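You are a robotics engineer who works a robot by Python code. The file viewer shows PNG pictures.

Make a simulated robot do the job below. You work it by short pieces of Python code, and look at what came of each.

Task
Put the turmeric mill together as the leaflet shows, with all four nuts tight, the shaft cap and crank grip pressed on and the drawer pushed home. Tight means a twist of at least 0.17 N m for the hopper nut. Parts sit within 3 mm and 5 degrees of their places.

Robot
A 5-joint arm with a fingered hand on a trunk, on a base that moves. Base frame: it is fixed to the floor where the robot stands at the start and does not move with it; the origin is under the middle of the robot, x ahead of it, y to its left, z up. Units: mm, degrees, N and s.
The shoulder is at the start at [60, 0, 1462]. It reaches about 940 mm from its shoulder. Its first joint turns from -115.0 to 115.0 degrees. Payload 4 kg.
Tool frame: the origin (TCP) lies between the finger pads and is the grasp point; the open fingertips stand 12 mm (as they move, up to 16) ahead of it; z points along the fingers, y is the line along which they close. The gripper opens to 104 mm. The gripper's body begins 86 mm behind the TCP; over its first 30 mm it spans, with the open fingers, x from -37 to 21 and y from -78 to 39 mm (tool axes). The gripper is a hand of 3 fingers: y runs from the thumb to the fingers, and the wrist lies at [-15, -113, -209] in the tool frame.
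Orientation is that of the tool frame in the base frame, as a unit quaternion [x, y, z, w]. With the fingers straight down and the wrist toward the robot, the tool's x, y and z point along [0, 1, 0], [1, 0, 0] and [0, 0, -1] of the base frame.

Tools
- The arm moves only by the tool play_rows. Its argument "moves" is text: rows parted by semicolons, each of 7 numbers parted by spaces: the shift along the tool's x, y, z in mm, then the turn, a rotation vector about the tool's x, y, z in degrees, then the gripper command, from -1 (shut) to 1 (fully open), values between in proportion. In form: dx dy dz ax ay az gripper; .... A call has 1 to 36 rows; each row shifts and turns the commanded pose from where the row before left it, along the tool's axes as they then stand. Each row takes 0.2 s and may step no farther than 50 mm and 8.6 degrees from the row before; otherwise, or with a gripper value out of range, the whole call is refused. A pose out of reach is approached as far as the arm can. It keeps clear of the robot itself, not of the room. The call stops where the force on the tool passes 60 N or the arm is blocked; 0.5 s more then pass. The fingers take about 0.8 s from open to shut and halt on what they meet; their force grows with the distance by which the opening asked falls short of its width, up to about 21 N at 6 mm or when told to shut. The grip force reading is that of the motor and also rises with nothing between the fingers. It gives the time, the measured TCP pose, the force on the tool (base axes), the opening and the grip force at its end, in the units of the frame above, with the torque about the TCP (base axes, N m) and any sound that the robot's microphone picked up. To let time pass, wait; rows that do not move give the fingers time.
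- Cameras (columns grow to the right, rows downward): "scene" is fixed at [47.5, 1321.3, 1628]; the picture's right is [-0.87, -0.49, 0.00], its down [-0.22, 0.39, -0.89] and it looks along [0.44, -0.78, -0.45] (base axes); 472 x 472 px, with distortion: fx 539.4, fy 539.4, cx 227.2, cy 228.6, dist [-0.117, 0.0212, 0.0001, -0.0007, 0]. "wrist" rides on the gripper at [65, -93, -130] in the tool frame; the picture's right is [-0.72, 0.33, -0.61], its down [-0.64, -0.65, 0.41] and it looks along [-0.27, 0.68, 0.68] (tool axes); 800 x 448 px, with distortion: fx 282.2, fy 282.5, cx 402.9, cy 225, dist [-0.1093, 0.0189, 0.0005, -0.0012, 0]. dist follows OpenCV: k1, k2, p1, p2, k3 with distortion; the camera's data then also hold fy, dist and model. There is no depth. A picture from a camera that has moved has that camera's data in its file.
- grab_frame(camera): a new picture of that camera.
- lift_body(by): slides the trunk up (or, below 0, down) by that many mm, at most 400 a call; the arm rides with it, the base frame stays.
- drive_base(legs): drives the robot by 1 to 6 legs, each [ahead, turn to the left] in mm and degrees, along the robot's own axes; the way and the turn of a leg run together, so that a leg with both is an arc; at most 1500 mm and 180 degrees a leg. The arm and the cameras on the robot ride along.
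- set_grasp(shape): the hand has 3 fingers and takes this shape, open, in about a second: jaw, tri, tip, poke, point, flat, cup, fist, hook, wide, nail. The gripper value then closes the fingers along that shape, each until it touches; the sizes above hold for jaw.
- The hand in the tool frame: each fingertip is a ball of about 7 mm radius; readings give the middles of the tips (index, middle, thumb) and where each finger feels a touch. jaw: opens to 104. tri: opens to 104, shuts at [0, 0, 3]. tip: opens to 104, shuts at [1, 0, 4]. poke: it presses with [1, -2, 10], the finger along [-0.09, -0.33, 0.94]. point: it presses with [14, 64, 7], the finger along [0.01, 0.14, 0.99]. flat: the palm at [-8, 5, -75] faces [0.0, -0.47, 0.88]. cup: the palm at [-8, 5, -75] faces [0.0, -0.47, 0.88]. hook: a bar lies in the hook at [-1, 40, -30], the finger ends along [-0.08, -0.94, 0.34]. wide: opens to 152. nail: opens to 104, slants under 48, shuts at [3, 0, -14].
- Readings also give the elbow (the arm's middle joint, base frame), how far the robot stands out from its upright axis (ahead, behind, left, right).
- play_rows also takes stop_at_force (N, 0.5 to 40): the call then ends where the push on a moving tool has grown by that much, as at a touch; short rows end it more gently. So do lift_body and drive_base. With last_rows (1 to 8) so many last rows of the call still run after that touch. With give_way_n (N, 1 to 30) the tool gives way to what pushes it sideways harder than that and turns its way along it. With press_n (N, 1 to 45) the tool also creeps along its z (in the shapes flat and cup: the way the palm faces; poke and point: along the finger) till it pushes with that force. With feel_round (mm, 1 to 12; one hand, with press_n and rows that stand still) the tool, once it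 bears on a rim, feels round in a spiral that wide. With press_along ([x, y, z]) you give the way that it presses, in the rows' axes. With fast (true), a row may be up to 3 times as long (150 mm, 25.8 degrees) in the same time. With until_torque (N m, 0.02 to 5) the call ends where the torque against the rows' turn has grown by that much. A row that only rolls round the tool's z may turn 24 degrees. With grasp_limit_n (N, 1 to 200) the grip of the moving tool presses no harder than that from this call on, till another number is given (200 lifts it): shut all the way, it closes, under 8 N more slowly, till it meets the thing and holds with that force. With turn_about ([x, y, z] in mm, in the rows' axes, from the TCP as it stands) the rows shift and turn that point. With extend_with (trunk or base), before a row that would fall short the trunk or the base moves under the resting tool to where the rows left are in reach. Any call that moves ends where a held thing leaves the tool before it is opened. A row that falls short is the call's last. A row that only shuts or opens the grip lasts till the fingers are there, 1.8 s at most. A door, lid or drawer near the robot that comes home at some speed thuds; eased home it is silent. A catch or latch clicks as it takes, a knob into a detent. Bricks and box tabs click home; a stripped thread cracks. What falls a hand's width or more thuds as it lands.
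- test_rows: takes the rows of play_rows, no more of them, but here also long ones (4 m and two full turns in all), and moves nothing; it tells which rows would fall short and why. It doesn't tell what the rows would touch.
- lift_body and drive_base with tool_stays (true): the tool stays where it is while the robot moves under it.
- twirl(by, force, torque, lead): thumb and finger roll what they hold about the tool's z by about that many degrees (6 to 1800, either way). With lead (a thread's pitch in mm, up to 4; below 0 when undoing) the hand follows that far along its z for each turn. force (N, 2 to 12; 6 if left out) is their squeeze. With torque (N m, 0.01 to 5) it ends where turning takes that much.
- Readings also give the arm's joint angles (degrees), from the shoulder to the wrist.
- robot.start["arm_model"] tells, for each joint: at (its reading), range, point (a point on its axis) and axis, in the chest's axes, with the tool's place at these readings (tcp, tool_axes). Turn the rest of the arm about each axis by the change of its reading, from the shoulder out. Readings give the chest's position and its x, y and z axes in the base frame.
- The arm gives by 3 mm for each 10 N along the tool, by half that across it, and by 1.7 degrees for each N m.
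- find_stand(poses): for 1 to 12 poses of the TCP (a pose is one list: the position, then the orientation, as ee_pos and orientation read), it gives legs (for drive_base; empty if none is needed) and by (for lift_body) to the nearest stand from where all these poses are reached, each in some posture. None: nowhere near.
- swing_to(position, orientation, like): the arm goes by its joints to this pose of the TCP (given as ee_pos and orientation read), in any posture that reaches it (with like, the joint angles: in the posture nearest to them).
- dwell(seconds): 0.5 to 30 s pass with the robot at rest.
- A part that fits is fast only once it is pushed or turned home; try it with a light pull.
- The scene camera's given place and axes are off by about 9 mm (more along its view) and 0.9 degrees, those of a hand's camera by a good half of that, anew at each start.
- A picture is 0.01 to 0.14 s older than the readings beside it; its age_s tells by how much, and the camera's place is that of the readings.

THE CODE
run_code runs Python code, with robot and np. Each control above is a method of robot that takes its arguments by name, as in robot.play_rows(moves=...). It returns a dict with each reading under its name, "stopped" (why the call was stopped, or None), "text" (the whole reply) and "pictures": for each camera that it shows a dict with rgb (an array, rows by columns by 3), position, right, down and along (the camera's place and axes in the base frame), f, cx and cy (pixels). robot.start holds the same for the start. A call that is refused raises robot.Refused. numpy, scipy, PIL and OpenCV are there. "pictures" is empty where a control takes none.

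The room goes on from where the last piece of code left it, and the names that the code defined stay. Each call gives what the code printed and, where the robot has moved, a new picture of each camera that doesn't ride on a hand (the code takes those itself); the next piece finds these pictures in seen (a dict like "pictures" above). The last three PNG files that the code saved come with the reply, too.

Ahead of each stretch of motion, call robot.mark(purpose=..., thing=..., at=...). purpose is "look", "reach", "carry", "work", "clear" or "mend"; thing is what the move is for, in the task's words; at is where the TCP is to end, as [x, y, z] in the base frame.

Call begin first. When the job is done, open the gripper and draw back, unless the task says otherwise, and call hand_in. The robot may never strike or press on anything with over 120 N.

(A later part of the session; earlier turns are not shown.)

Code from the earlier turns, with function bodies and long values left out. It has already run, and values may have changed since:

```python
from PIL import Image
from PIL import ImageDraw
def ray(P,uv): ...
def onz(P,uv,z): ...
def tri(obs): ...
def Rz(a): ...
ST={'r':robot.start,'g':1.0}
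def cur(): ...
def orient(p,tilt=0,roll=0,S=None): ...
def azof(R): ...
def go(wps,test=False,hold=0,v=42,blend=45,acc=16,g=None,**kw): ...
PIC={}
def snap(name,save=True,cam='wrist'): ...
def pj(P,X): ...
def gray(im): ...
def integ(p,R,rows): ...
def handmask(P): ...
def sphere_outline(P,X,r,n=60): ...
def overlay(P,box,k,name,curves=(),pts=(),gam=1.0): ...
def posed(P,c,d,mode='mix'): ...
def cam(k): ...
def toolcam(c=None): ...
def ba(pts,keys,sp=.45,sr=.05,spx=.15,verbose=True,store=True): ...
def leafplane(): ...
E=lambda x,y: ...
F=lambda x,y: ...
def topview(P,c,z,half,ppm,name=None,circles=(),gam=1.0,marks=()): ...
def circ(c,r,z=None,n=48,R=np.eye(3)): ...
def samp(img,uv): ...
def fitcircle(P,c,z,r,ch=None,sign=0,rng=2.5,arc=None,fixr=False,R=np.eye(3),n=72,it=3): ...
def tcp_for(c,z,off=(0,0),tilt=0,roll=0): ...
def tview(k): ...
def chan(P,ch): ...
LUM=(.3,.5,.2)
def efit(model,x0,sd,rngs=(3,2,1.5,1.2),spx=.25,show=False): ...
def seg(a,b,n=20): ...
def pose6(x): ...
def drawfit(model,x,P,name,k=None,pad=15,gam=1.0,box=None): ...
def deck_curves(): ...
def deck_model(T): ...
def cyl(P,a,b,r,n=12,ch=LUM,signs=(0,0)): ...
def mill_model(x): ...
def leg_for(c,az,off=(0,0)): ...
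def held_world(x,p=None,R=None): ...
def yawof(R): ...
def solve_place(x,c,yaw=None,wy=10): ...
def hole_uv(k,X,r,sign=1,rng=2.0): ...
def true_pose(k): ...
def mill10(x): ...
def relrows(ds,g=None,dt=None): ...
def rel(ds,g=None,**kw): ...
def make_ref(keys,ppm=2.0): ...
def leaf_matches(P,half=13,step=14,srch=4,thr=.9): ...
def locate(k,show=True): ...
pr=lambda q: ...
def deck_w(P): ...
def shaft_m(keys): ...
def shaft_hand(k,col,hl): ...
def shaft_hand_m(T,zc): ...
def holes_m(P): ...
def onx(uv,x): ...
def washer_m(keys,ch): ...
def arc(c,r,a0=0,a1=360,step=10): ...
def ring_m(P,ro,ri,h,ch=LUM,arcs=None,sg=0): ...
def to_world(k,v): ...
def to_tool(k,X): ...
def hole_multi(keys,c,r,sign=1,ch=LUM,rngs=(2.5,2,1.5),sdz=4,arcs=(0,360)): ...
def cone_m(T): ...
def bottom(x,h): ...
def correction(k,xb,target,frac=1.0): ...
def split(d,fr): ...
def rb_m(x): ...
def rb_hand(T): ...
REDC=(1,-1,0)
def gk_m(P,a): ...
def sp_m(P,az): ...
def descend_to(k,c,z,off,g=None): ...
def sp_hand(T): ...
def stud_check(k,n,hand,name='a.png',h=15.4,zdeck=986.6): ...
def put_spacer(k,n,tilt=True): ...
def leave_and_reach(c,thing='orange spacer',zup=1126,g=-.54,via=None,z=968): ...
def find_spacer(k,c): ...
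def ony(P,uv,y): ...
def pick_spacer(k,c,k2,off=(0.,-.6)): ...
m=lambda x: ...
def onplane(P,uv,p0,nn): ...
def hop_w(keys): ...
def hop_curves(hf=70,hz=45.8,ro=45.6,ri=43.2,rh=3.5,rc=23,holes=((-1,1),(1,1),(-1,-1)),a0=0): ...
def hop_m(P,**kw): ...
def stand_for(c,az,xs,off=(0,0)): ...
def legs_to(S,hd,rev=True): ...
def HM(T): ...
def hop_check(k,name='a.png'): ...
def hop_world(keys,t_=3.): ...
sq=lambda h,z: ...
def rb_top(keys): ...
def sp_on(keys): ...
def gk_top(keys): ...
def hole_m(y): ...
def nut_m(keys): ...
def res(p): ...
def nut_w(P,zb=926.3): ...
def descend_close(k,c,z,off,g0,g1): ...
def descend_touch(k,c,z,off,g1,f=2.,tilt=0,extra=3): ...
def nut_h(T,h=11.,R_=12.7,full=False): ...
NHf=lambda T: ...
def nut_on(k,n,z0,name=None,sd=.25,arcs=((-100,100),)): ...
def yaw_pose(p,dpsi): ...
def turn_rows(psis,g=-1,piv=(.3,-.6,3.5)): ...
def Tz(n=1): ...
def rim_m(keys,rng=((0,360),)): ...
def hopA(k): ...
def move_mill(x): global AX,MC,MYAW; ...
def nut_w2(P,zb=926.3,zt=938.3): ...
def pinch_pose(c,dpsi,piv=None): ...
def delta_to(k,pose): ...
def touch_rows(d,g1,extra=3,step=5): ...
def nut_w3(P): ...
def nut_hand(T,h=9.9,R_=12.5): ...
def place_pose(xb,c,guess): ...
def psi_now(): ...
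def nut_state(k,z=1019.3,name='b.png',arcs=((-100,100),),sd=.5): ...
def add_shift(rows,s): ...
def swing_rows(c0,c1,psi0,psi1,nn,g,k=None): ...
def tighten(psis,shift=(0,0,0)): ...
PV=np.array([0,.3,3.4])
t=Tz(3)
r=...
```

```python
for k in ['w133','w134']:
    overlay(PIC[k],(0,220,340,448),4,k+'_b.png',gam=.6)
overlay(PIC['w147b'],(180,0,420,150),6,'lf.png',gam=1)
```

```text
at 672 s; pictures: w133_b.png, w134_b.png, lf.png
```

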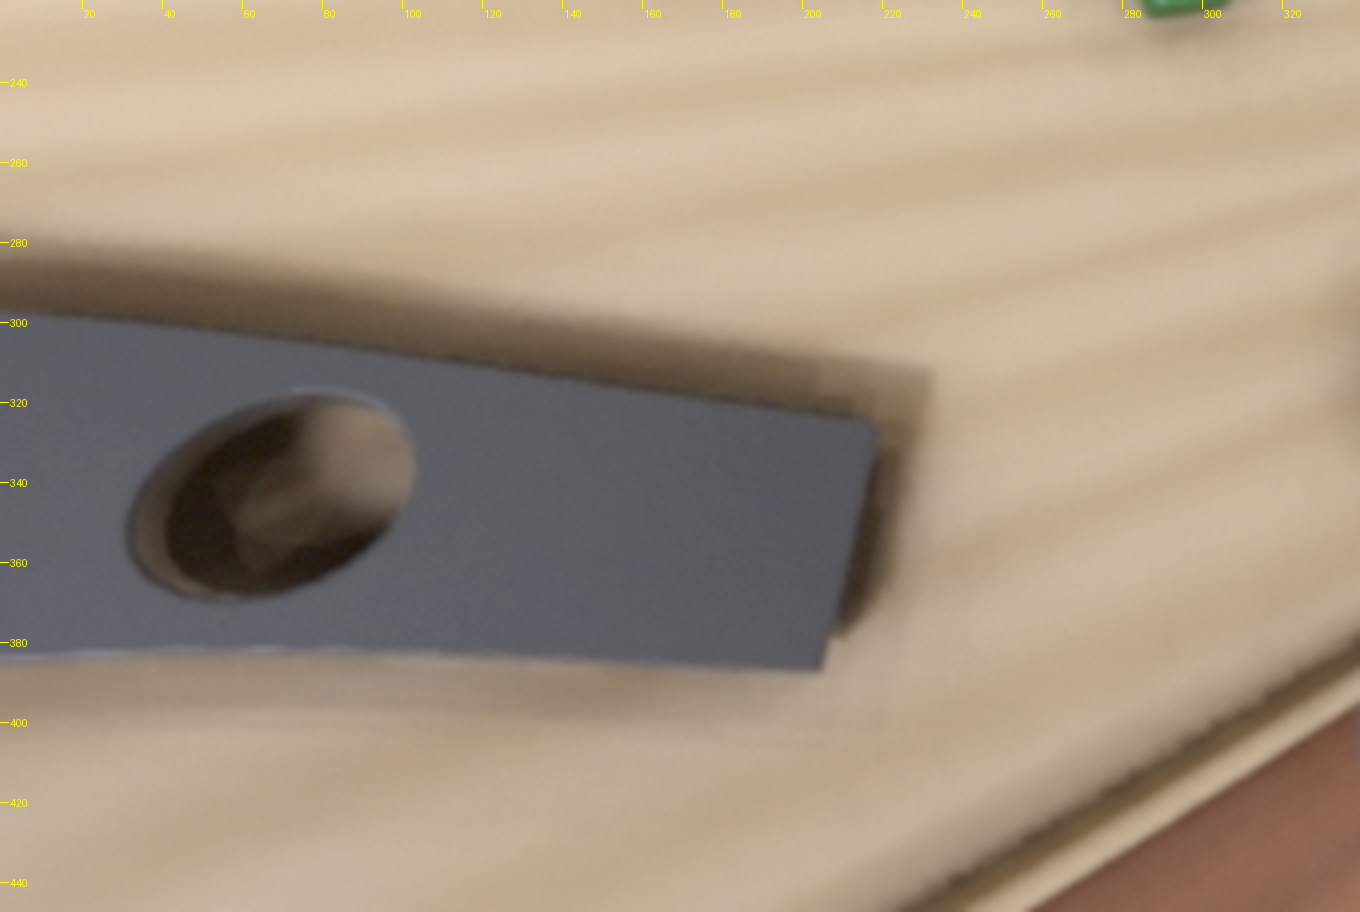

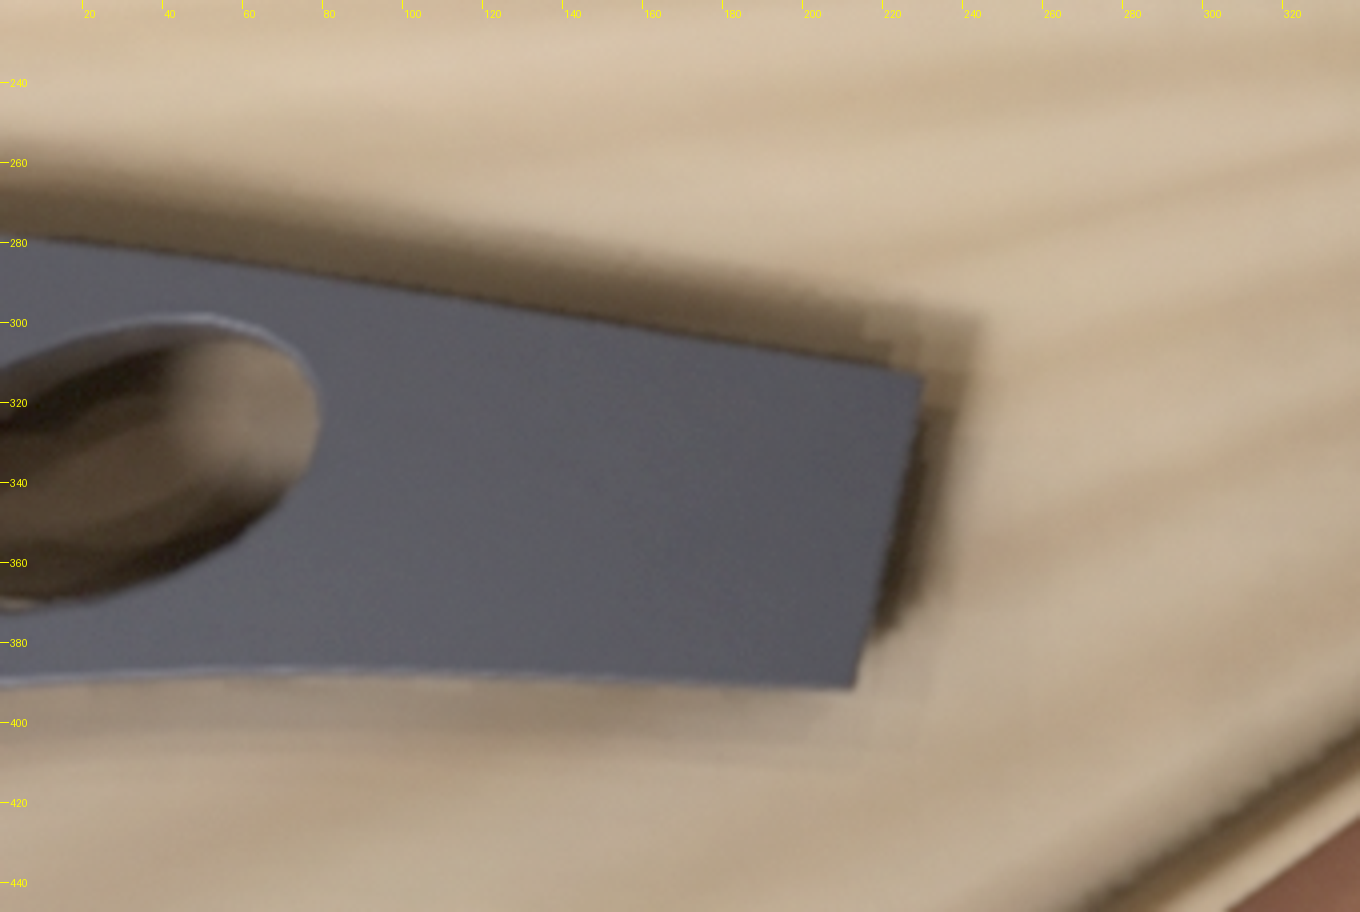

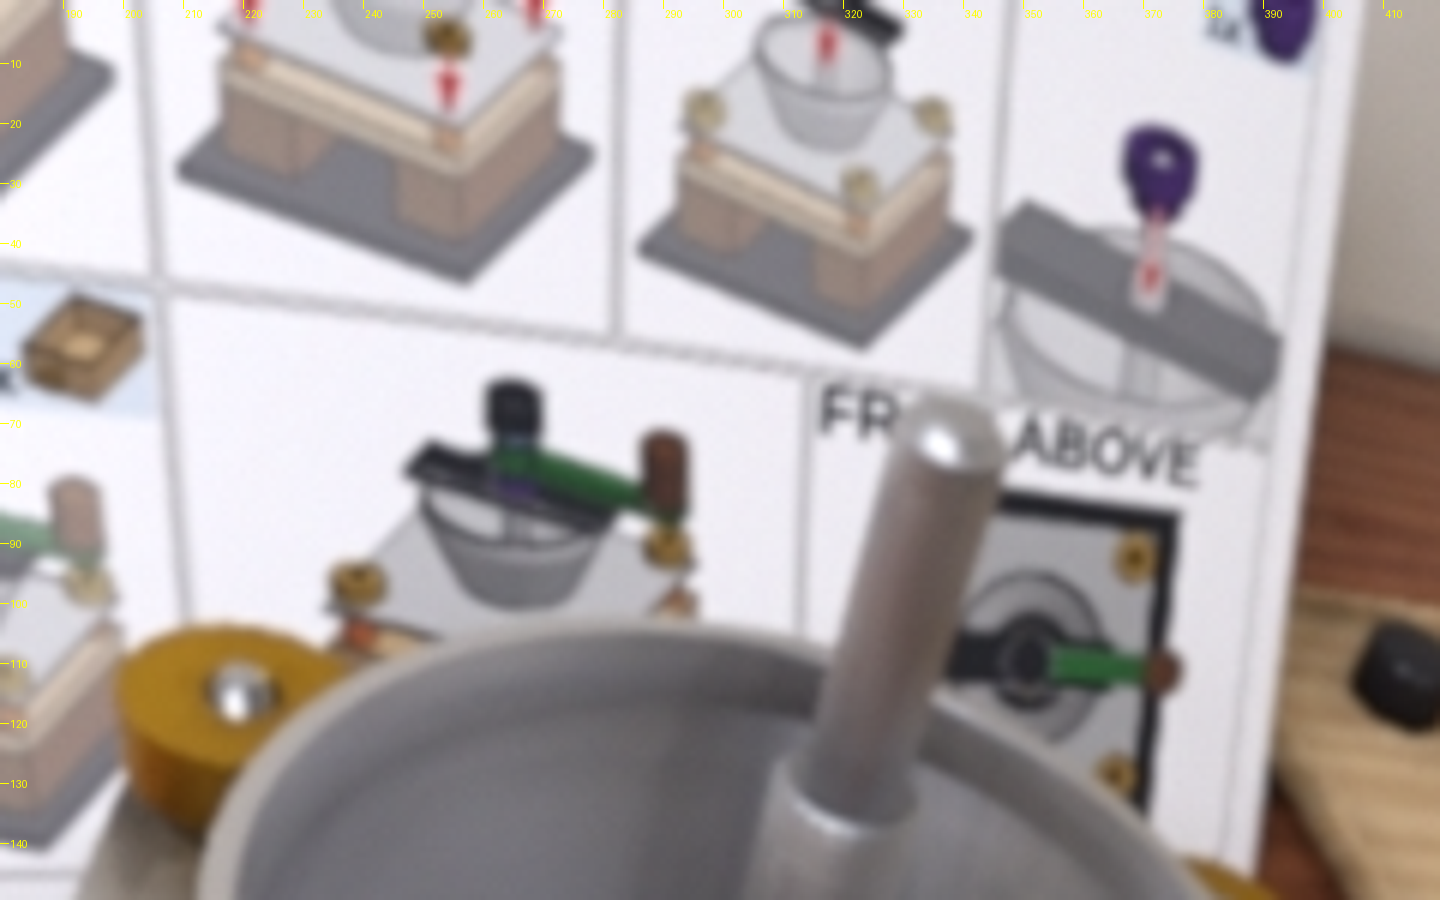

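```python
B=np.array([589.5,-138.5,933])
out=[]
for k in PIC:
    try:
        P=cam(k)
    except Exception as e:
        continue
    d=B-P['position']
    if d@P['along']/np.linalg.norm(d)<.45: continue
    u=pj(P,B)
    if 0<u[0]<800 and 0<u[1]<448 and np.linalg.norm(d)<420:
        out.append(k); print(k,u.round(),int(np.linalg.norm(d)),'elev %.0f az %.0f'%(np.degrees(np.arcsin(-d[2]/np.linalg.norm(d))),np.degrees(np.arctan2(d[1],d[0]))))
```

```text
w1 [442. 375.] 389 elev 43 az -55
w21 [151. 337.] 323 elev 83 az 36
w22 [364. 445.] 185 elev 58 az -94
w61 [490. 372.] 398 elev 36 az -94
w62 [521. 366.] 377 elev 31 az -94
w66 [499. 260.] 407 elev 28 az -76
w101 [538. 420.] 356 elev 38 az -88
w102 [563. 384.] 356 elev 39 az -89
w122 [ 52. 283.] 300 elev 81 az 52
w133 [ 73. 337.] 173 elev 76 az 45
w134 [ 38. 329.] 137 elev 73 az 45
w135 [ 38. 329.] 137 elev 73 az 45
w137 [501. 292.] 415 elev 31 az -74
w138 [502. 291.] 412 elev 31 az -74
w140 [500. 297.] 416 elev 30 az -73
w141 [505. 237.] 409 elev 33 az -75
w142 [502. 298.] 417 elev 30 az -73
w143 [506. 238.] 410 elev 33 az -75
w144 [499. 296.] 414 elev 31 az -73
w145 [499. 297.] 414 elev 31 az -73
w146 [500. 297.] 414 elev 30 az -73
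w147 [504. 235.] 409 elev 33 az -75
w147b [505. 234.] 409 elev 33 az -75
at 672 s; pictures: none, as the robot has not moved
```

```python
ims=[]
for k in ['w1','w21','w22','w61','w66','w122']:
    P=cam(k); u=pj(P,B); d=np.linalg.norm(B-P['position']); h=int(75*282/d*1.0)
    x0,y0=int(u[0]-h),int(u[1]-h)
    rgb=(255*(PIC[k]['rgb']/255.)**.6).astype(np.uint8)
    im=Image.fromarray(rgb).crop((x0,y0,x0+2*h,y0+2*h)).resize((520,520),Image.BICUBIC); ImageDraw.Draw(im).text((5,5),k,fill=(255,255,0)); ims.append(im)
W=Image.new('RGB',(1560,1040))
for i,im in enumerate(ims): W.paste(im,(520*(i%3),520*(i//3)))
W.save('m.png')
```

```text
at 672 s; pictures: m.png
```

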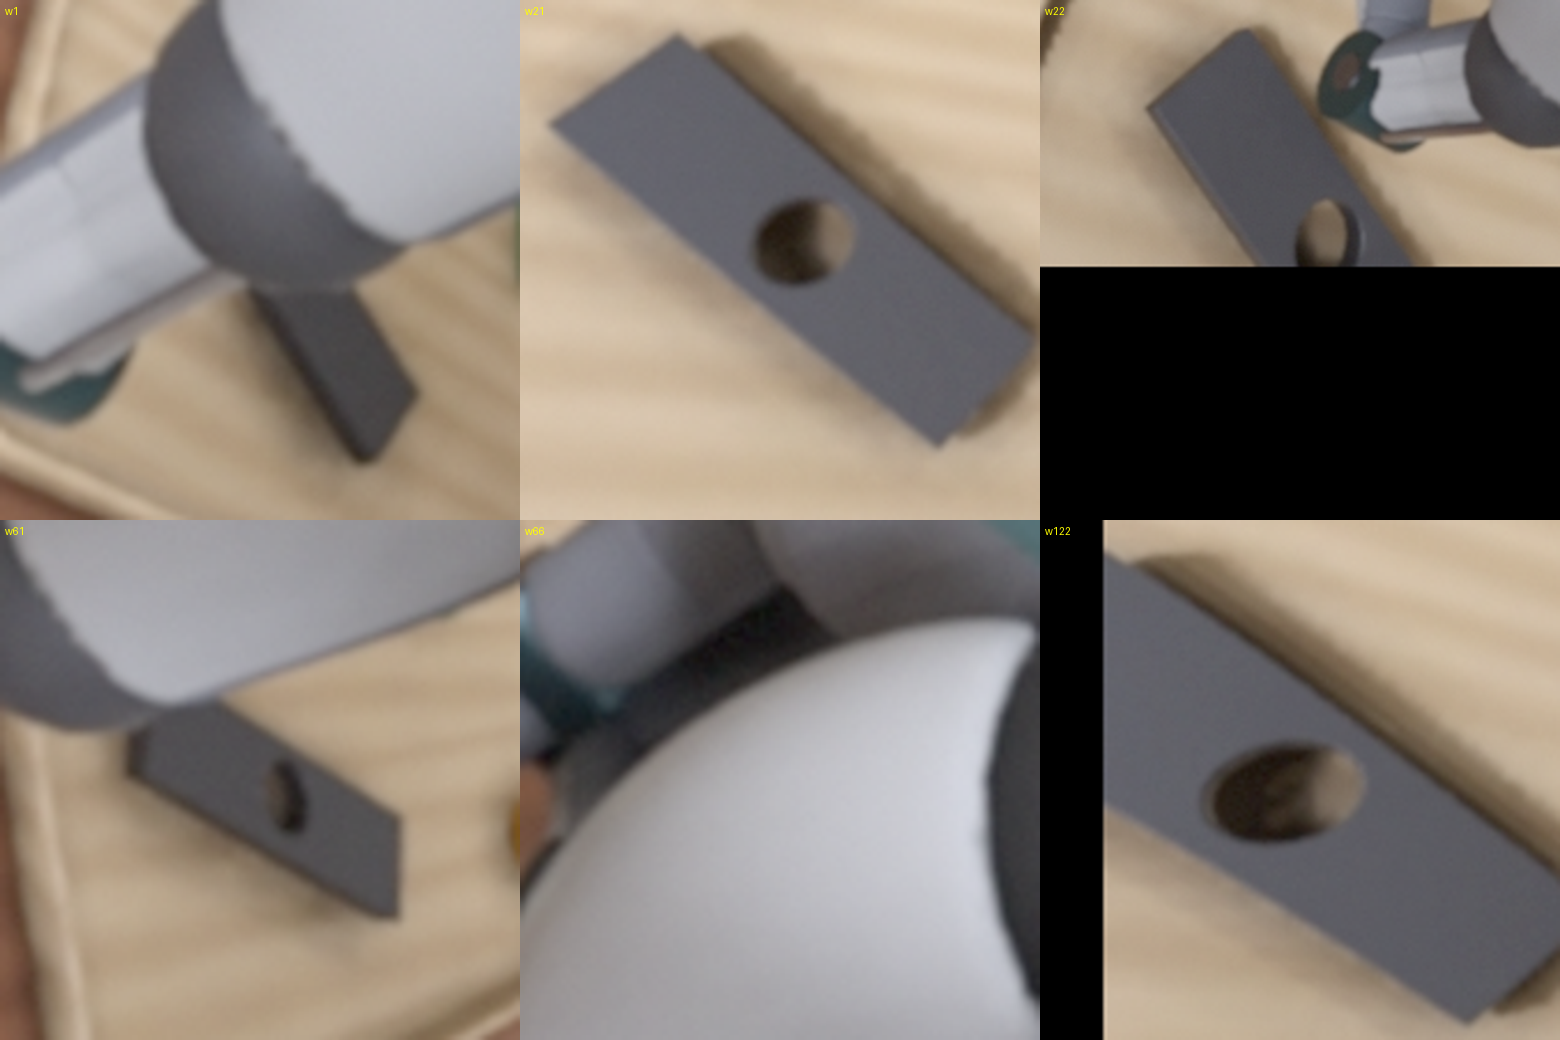

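```python
def inview(P,X,m=6):
    u=pj(P,X); d=X-P['position']; c=(d@P['along'])/np.linalg.norm(d,axis=1)
    return (u[:,0]>m)&(u[:,0]<800-m)&(u[:,1]>m)&(u[:,1]<448-m)&(c>.4)
def br_pts(c,yaw,z,L,W,r):
    R=Rz(yaw); T=lambda X:np.array(X)@R.T+[c[0],c[1],z]
    return dict(a=T(seg([-L/2+2,W/2,0],[L/2-2,W/2,0],30)),b=T(seg([-L/2+2,-W/2,0],[L/2-2,-W/2,0],30)),
      e0=T(seg([-L/2,-W/2+2,0],[-L/2,W/2-2,0],10)),e1=T(seg([L/2,-W/2+2,0],[L/2,W/2-2,0],10)),h=T(arc([0,0,0],r,0,350,10)))
for k,c in [('w21',(596,-141)),('w22',(596,-141)),('w61',(596,-141)),('w122',(589.5,-138.5)),('w133',(589.5,-138.5))]:
    P=cam(k); print(k,P['position'].round(1))
# hand picked corners
def uv(k,i,X,Y):
    P=cam(k); u=pj(P,B); d=np.linalg.norm(B-P['position']); h=int(75*282/d*1.0); x0,y0=int(u[0]-h),int(u[1]-h)
    X-=520*(i%3); Y-=520*(i//3); s=2*h/520
    return np.array([x0+X*s-.5,y0+Y*s-.5])
c21=[uv('w21',1,*p) for p in [(550,124),(678,33),(1040,335),(939,449)]]
c22=[uv('w22',2,*p) for p in [(1153,106),(1250,28)]]
c61=[uv('w61',3,*p) for p in [(401,817),(399,908)]]
print(tri([(cam('w21'),c21[0]),(cam('w22'),c22[0])]),tri([(cam('w21'),c21[1]),(cam('w22'),c22[1])]))
print(tri([(cam('w21'),c21[2]),(cam('w61'),c61[0])]),tri([(cam('w21'),c21[3]),(cam('w61'),c61[1])]))
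for z in (932,935,938,941):
    print(z,[onz(cam('w21'),u,z)[:2].round(1) for u in c21])
    print('  133',onz(cam('w133'),(218.3,325),z).round(1),onz(cam('w133'),(204.5,387),z).round(1),'134',onz(cam('w134'),(229.7,313),z).round(1),onz(cam('w134'),(212.5,391),z).round(1))
```

```text
w21 [ 556.8 -162.3 1253.9]
w22 [ 596.9  -39.7 1090. ]
w61 [ 610.6  184.9 1165.2]
w122 [ 560.3 -176.2 1229.3]
w133 [ 560.  -168.1 1101.3]
(array([611.84, -90.64, 935.77]), [0.1, 0.1]) (array([ 633.9 , -105.99,  938.72]), [0.1, 0.1])
(array([ 576.55, -191.64,  938.02]), [2.1, 2.1]) (array([ 554.08, -176.51,  940.08]), [0.1, 0.1])
932 [array([612.5, -89.8]), array([ 635.4, -104.8]), array([ 579.1, -192.5]), array([ 554.1, -176.9])]
  133 [ 575.9 -191.4  932. ] [ 550.2 -178.3  932. ] 134 [ 576.8 -191.8  932. ] [ 551.1 -178.4  932. ]
935 [array([612. , -90.5]), array([ 634.7, -105.3]), array([ 578.9, -192.2]), array([ 554.2, -176.8])]
  133 [ 575.6 -191.   935. ] [ 550.4 -178.1  935. ] 134 [ 576.5 -191.2  935. ] [ 551.3 -178.2  935. ]
938 [array([611.5, -91.2]), array([ 633.9, -105.9]), array([ 578.7, -192. ]), array([ 554.2, -176.6])]
  133 [ 575.3 -190.6  938. ] [ 550.6 -178.   938. ] 134 [ 576.1 -190.7  938. ] [ 551.6 -177.9  938. ]
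941 [array([611. , -91.8]), array([ 633.2, -106.4]), array([ 578.5, -191.7]), array([ 554.2, -176.5])]
  133 [ 575.  -190.2  941. ] [ 550.8 -177.8  941. ] 134 [ 575.7 -190.1  941. ] [ 551.8 -177.7  941. ]
at 672 s; pictures: none, as the robot has not moved
```

```python
def br_model(ks,z=937.5,L=102.5):
    def m(x):
        out=[]
        for k in ks:
            P=cam(k); D=br_pts(x[:2],x[2],z,x[5],x[3],x[4]); D0=br_pts(X0[:2],X0[2],z,X0[5],X0[3],X0[4])
            for nme in ['a','b','e0','e1']:
                ok=inview(P,D0[nme],12)
                if ok.sum()>3: out.append((P,D[nme][ok],0,REDC))
        return out
    return m
for ks in (['w122'],['w133'],['w134']):
    X0=np.array([589.5,-140,58,27.5,9.5,102.5])
    m=br_model(ks); x=efit(m,X0,[3,3,3,1,.01,.3],rngs=(8,5,3,2,1.5),show=True); print(ks,x.round(2))
    drawfit(m,x,cam(ks[0]),ks[0]+'_b.png',gam=.6)
```

```text
fit [587.03, -139.48, 62.0, 28.67, 9.5, 102.5] sd [0.13, 0.23, 0.14, 0.13, 0.01, 0.3] med 0.19 n 53/58
['w122'] [ 587.03 -139.48   62.     28.67    9.5   102.5 ]
fit [586.44, -139.38, 62.52, 28.39, 9.5, 102.51] sd [0.1, 0.16, 0.12, 0.09, 0.01, 0.3] med 0.13 n 47/50
['w133'] [ 586.44 -139.38   62.52   28.39    9.5   102.51]
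fit [587.34, -139.4, 62.13, 28.4, 9.5, 102.5] sd [0.1, 0.15, 0.12, 0.08, 0.01, 0.3] med 0.13 n 41/43
['w134'] [ 587.34 -139.4    62.13   28.4     9.5   102.5 ]
at 672 s; pictures: w122_b.png, w133_b.png, w134_b.png
```

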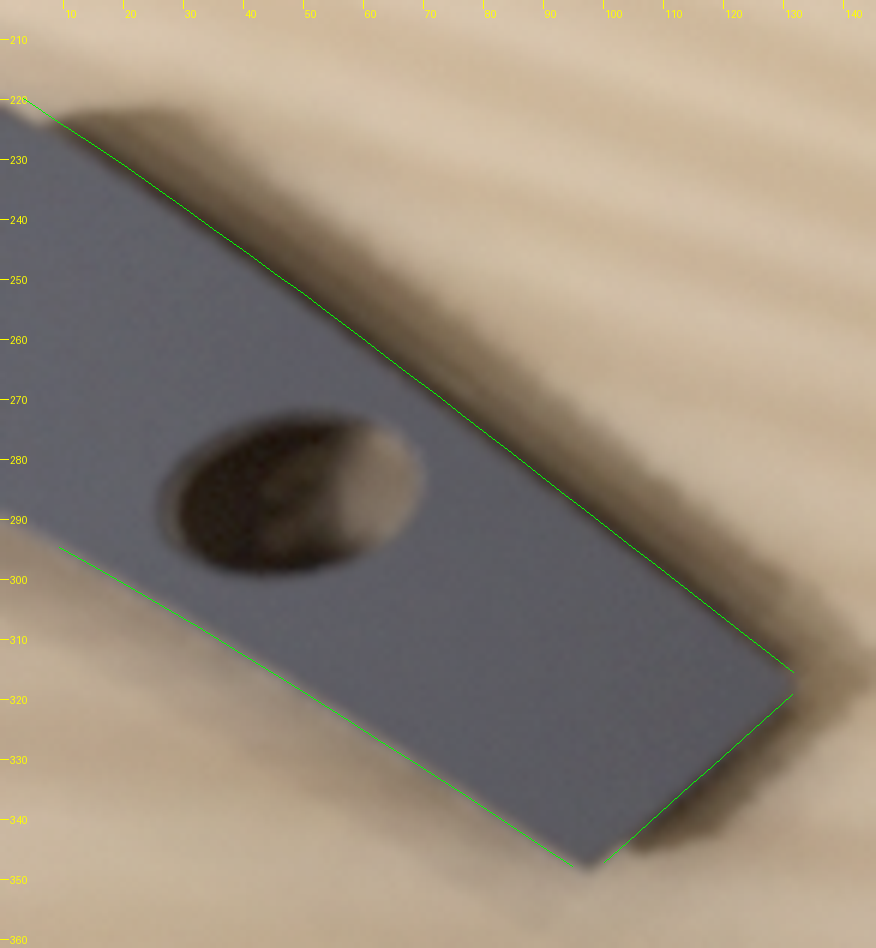

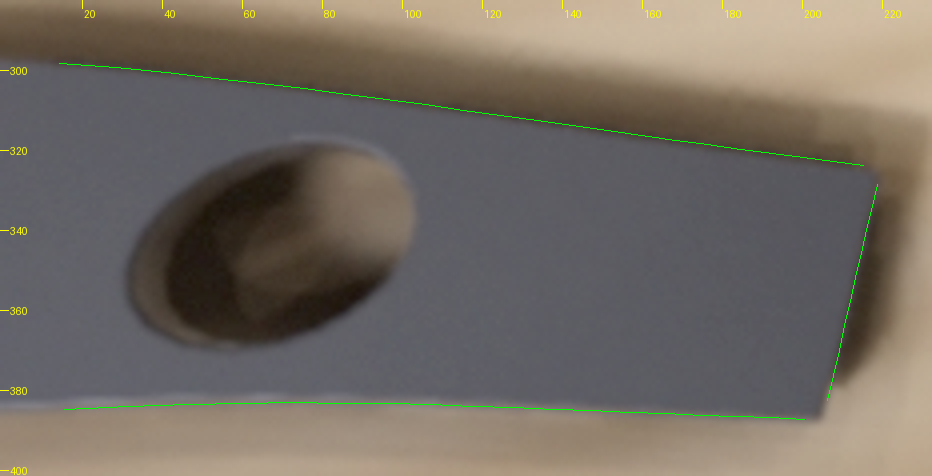

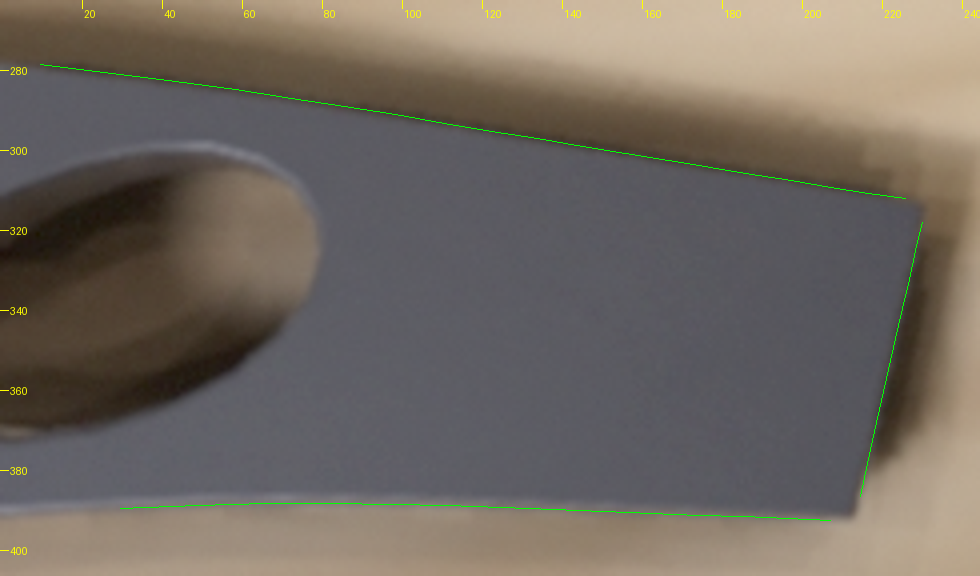

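```python
P=cam('w147b')
# leaflet plane
a=np.array([730,396,925.]);b=np.array([755,-25,927.]);c=np.array([878,405,1186.])
nl=np.cross(b-a,c-a); nl/=np.linalg.norm(nl)
def onleaf(P,uv):
    d=ray(P,uv); d=np.array(d).reshape(-1)[-3:]; return P['position']+d*((a-P['position'])@nl)/(d@nl)
Q11=onleaf(P,(320,3)); Q12=onleaf(P,(370,40)); Qf=onleaf(P,(265,80)); print(Q11,Q12,Qf)
res=[]
for k in PIC:
    try: Pk=cam(k)
    except: continue
    if PIC[k]['rgb'].shape[1]!=800: continue
    X=np.array([Q11,Q11+[0,5,0],Q11+[2.5,0,4.3]])
    if not inview(Pk,X,25).all(): continue
    u=pj(Pk,X); s=abs(np.cross(u[1]-u[0],u[2]-u[0]))**.5/5
    res.append((s,k,u[0].round()))
res.sort(key=lambda t:-t[0]); print(res[:14])
```

```text
[ 822.07   88.53 1056.19] [ 814.14   26.54 1036.07] [779.98 139.1  987.24]
[(np.float64(1.351912894554017), 'w62', array([417.,  36.])), (np.float64(1.2200548638346977), 'w102', array([378.,  74.])), (np.float64(1.2120269200972822), 'w61', array([381.,  78.])), (np.float64(1.1884272751059384), 'w101', array([418.,  78.])), (np.float64(1.1750026767364354), 'w2', array([340., 195.])), (np.float64(1.1362629565616553), 'w97', array([449.,  99.])), (np.float64(1.1296843551600433), 'w98', array([452., 101.])), (np.float64(1.1265541366721534), 'w100', array([465., 101.])), (np.float64(1.124297375548043), 'w99', array([466., 104.])), (np.float64(1.1053500153202573), 'w95', array([476., 113.])), (np.float64(1.1031612303759089), 'w96', array([475., 113.])), (np.float64(1.1023446417302194), 'w94', array([475., 113.])), (np.float64(1.0847580271823554), 'w93', array([469., 118.])), (np.float64(1.0823101811437288), 'w92', array([467., 119.]))]
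at 672 s; pictures: none, as the robot has not moved
```

```python
import cv2
ex=(b-a)/np.linalg.norm(b-a); ey=np.cross(nl,ex); ey*=np.sign(ey[2])
def flat(k,u0,u1,v0,v1,ppm):
    U,V=np.meshgrid(np.arange(u0,u1,1/ppm),np.arange(v1,v0,-1/ppm)); X=a+U.reshape(-1,1)*ex+V.reshape(-1,1)*ey
    uv=pj(cam(k),X).astype(np.float32).reshape(*U.shape,2); return cv2.remap(PIC[k]['rgb'],uv[...,0],uv[...,1],cv2.INTER_CUBIC)
print((Q11-a)@ex,(Q11-a)@ey)
ims=[flat(k,270,420,90,190,5) for k in ['w62','w102','w61','w2']]
Image.fromarray(np.vstack([np.hstack(ims[:2]),np.hstack(ims[2:])])).save('m.png')
ims=[flat(k,0,420,0,105,3.6) for k in ['w2','w147b','w148']]
Image.fromarray(np.vstack(ims)).save('m2.png')
```

```text
313.0095865357526 149.1713192080999
at 672 s; pictures: m.png, m2.png
```

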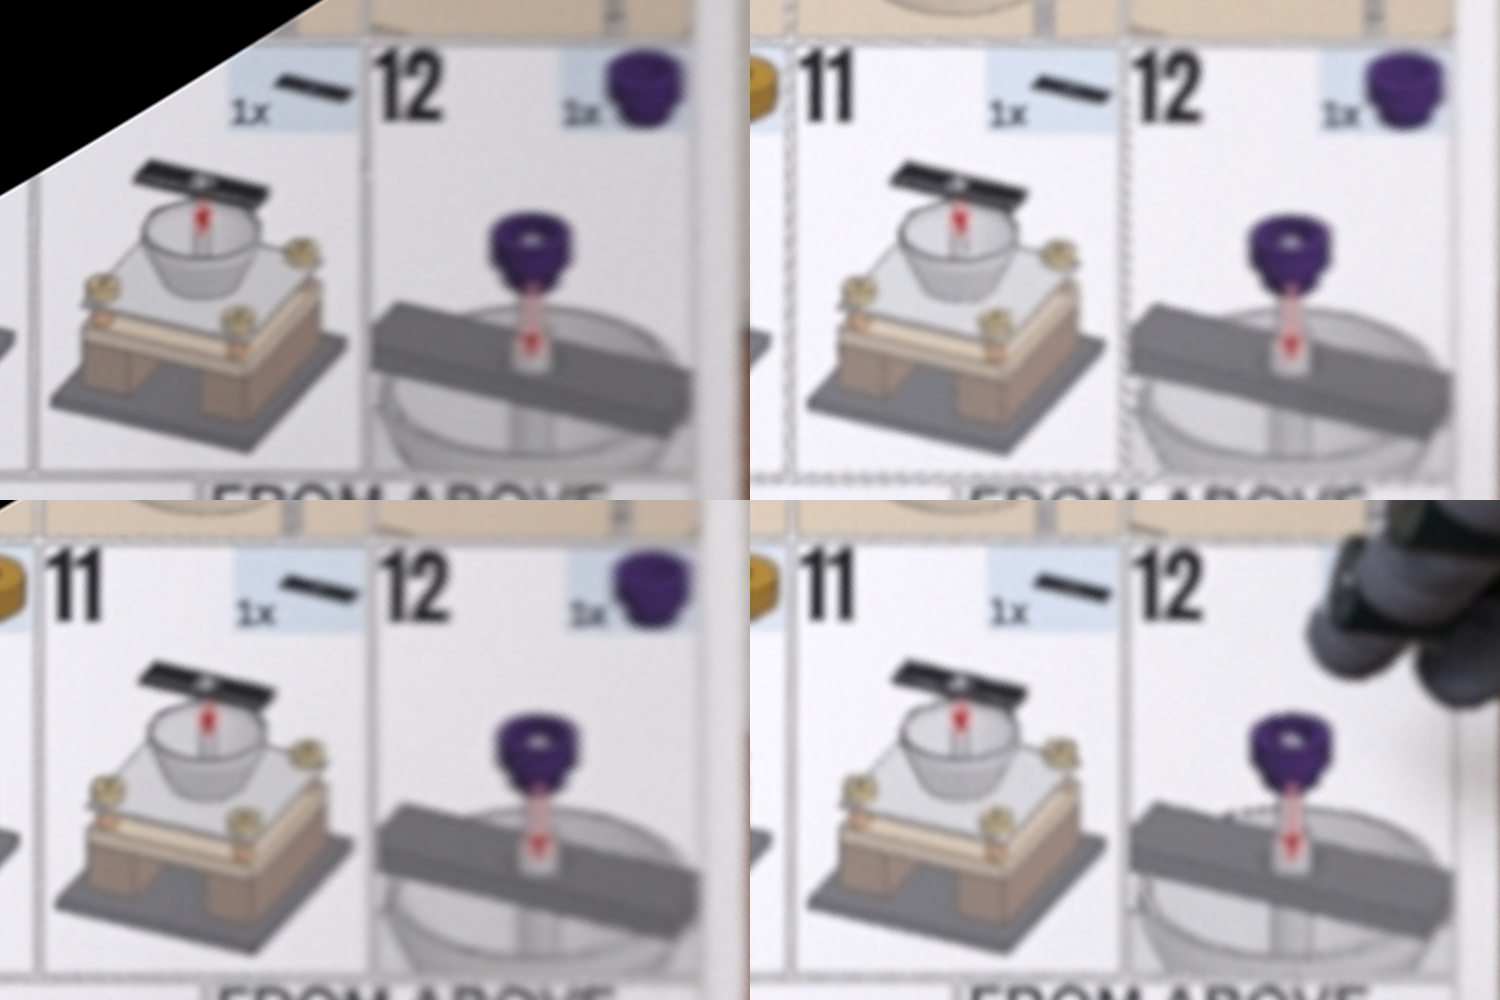

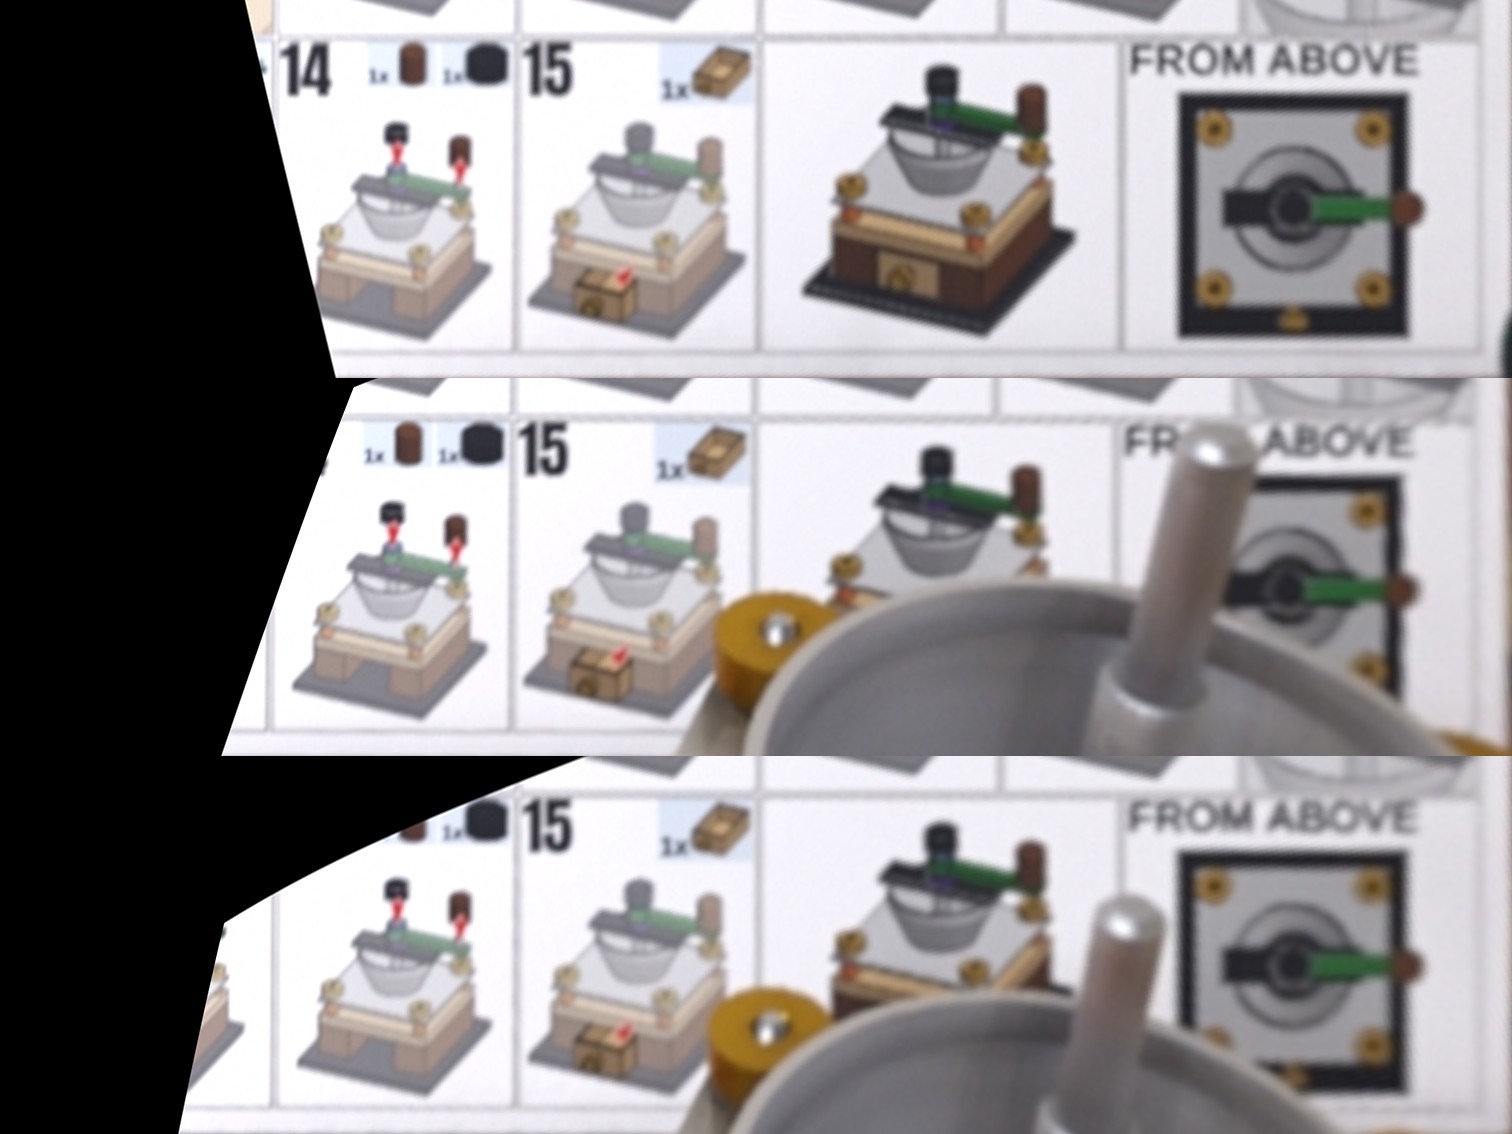

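```python
BRG=np.array([587.0,-139.4,935.2]); PV=np.array([0,-.2,3.8])
q=pinch_pose(BRG+[0,0,32],6,PV); print(q,azof(orient(q[:3],0,0)))
robot.mark(purpose='reach',thing='bridge',at=list(np.round(pinch_pose(BRG,6,PV)[:3])))
r=go([(545,0,1045,0,0,-.2),(580,-115,1000,q[3],q[4],-.08),(*q,-.08)])
snap('w149'); locate('w149')
```

```text
[ 587.33 -139.3   970.99    0.21   -7.03] -44.560783779260994
t 674.5 p [ 589.3 -139.9  970.8] az/tilt/roll -44.1 0.2 -7.0 F [-0.5, 1.0, 0.7] T [0.02, -0.02, 0.0] w 46.8 gf 0.0 | stopped: None
    joints allow a turn about the tool's z of: [0.0, 0.0]
leaflet not seen
at 675 s; pictures: scene, w149.png
```

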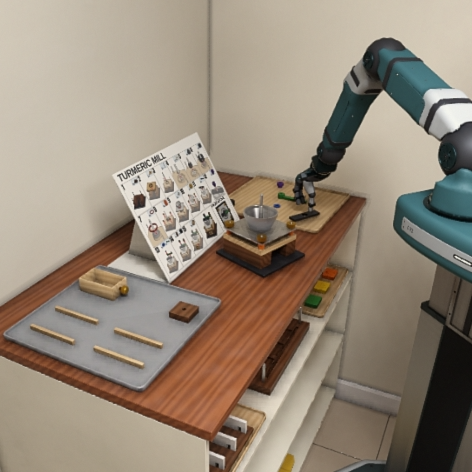

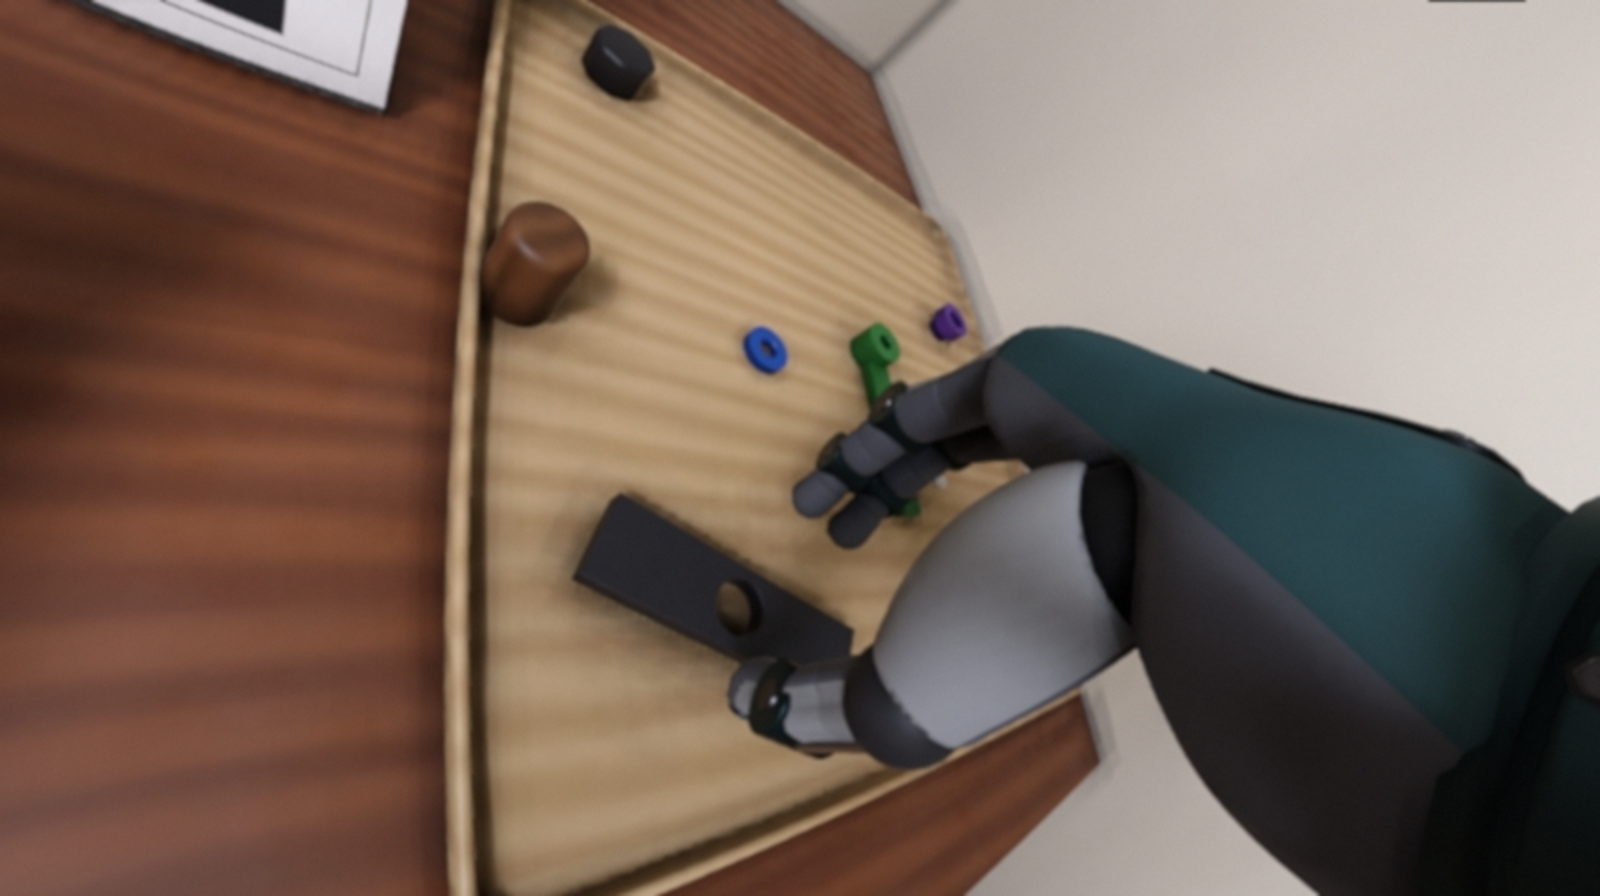

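```python
from scipy.spatial.transform import Rotation as Rot
BL_,BW_,BT_,BH_=102.5,28.3,6.,9.5
def br_frame(x):
    return np.array(x[:3]), Rz(x[3])@Rot.from_euler('xy',x[4:6],degrees=True).as_matrix()
def br_edges(x,T=None,L=None,rh=None):
    T=BT_ if T is None else T; L=BL_ if L is None else L; rh=BH_ if rh is None else rh
    c,R=br_frame(x); F=lambda X:np.array(X)@R.T+c; W=BW_
    # local x: long axis (toward the left end), local y: toward the robot (thumb side)
    return dict(farL=F(seg([L/2-2,-W/2,0],[14,-W/2,0],14)),farR=F(seg([-L/2+2,-W/2,0],[-22,-W/2,0],10)),nearL=F(seg([L/2-2,W/2,-T],[14,W/2,-T],14)),
        endL=F(seg([L/2,-W/2+2,-T],[L/2,W/2-2,-T],10)),endR=F(seg([-L/2,-W/2+2,0],[-L/2,-W/2+9,0],5)),hole=F(arc([0,0,0],rh,0,360,10)),holeN=F(arc([0,0,0],rh,-30,110,10)),
        top=F([[L/2,W/2,0],[L/2,-W/2,0],[-L/2,-W/2,0],[-L/2,W/2,0],[L/2,W/2,0]]))
P=cam('w149')
def m(x):
    E=br_edges([x[0],x[1],937.5,x[2],0,0],T=x[3],L=x[4],rh=x[5]); return [(P,E[k_],0,REDC if k_=='holeN' else LUM) for k_ in ['farL','farR','nearL','endL','endR','holeN']]
x=efit(m,[587,-139.4,62,6,102.5,9.5],[3,3,3,2,1,.5],rngs=(6,4,2,1.5),show=True)
E=br_edges([x[0],x[1],937.5,x[2],0,0],T=x[3],L=x[4],rh=x[5])
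overlay(PIC['w149'],(270,230,450,350),8,'b.png',[pj(P,X) for _,X,_,_ in m(x)]+[(pj(P,E['hole']),1),(pj(P,E['top']),2)],gam=.55)
overlay(PIC['w149'],(270,230,450,350),8,'b2.png',gam=.45)
print(true_pose('w149'))
```

```text
fit [587.69, -139.56, 62.11, 6.39, 104.06, 9.0] sd [0.05, 0.07, 0.07, 0.22, 0.14, 0.16] med 0.13 n 64/68
(array([ 588.94, -140.27,  970.41]), array([[ 0.62,  0.78, -0.04],
       [ 0.78, -0.62, -0.06],
       [-0.07,  0.  , -1.  ]]))
at 675 s; pictures: b.png, b2.png
```

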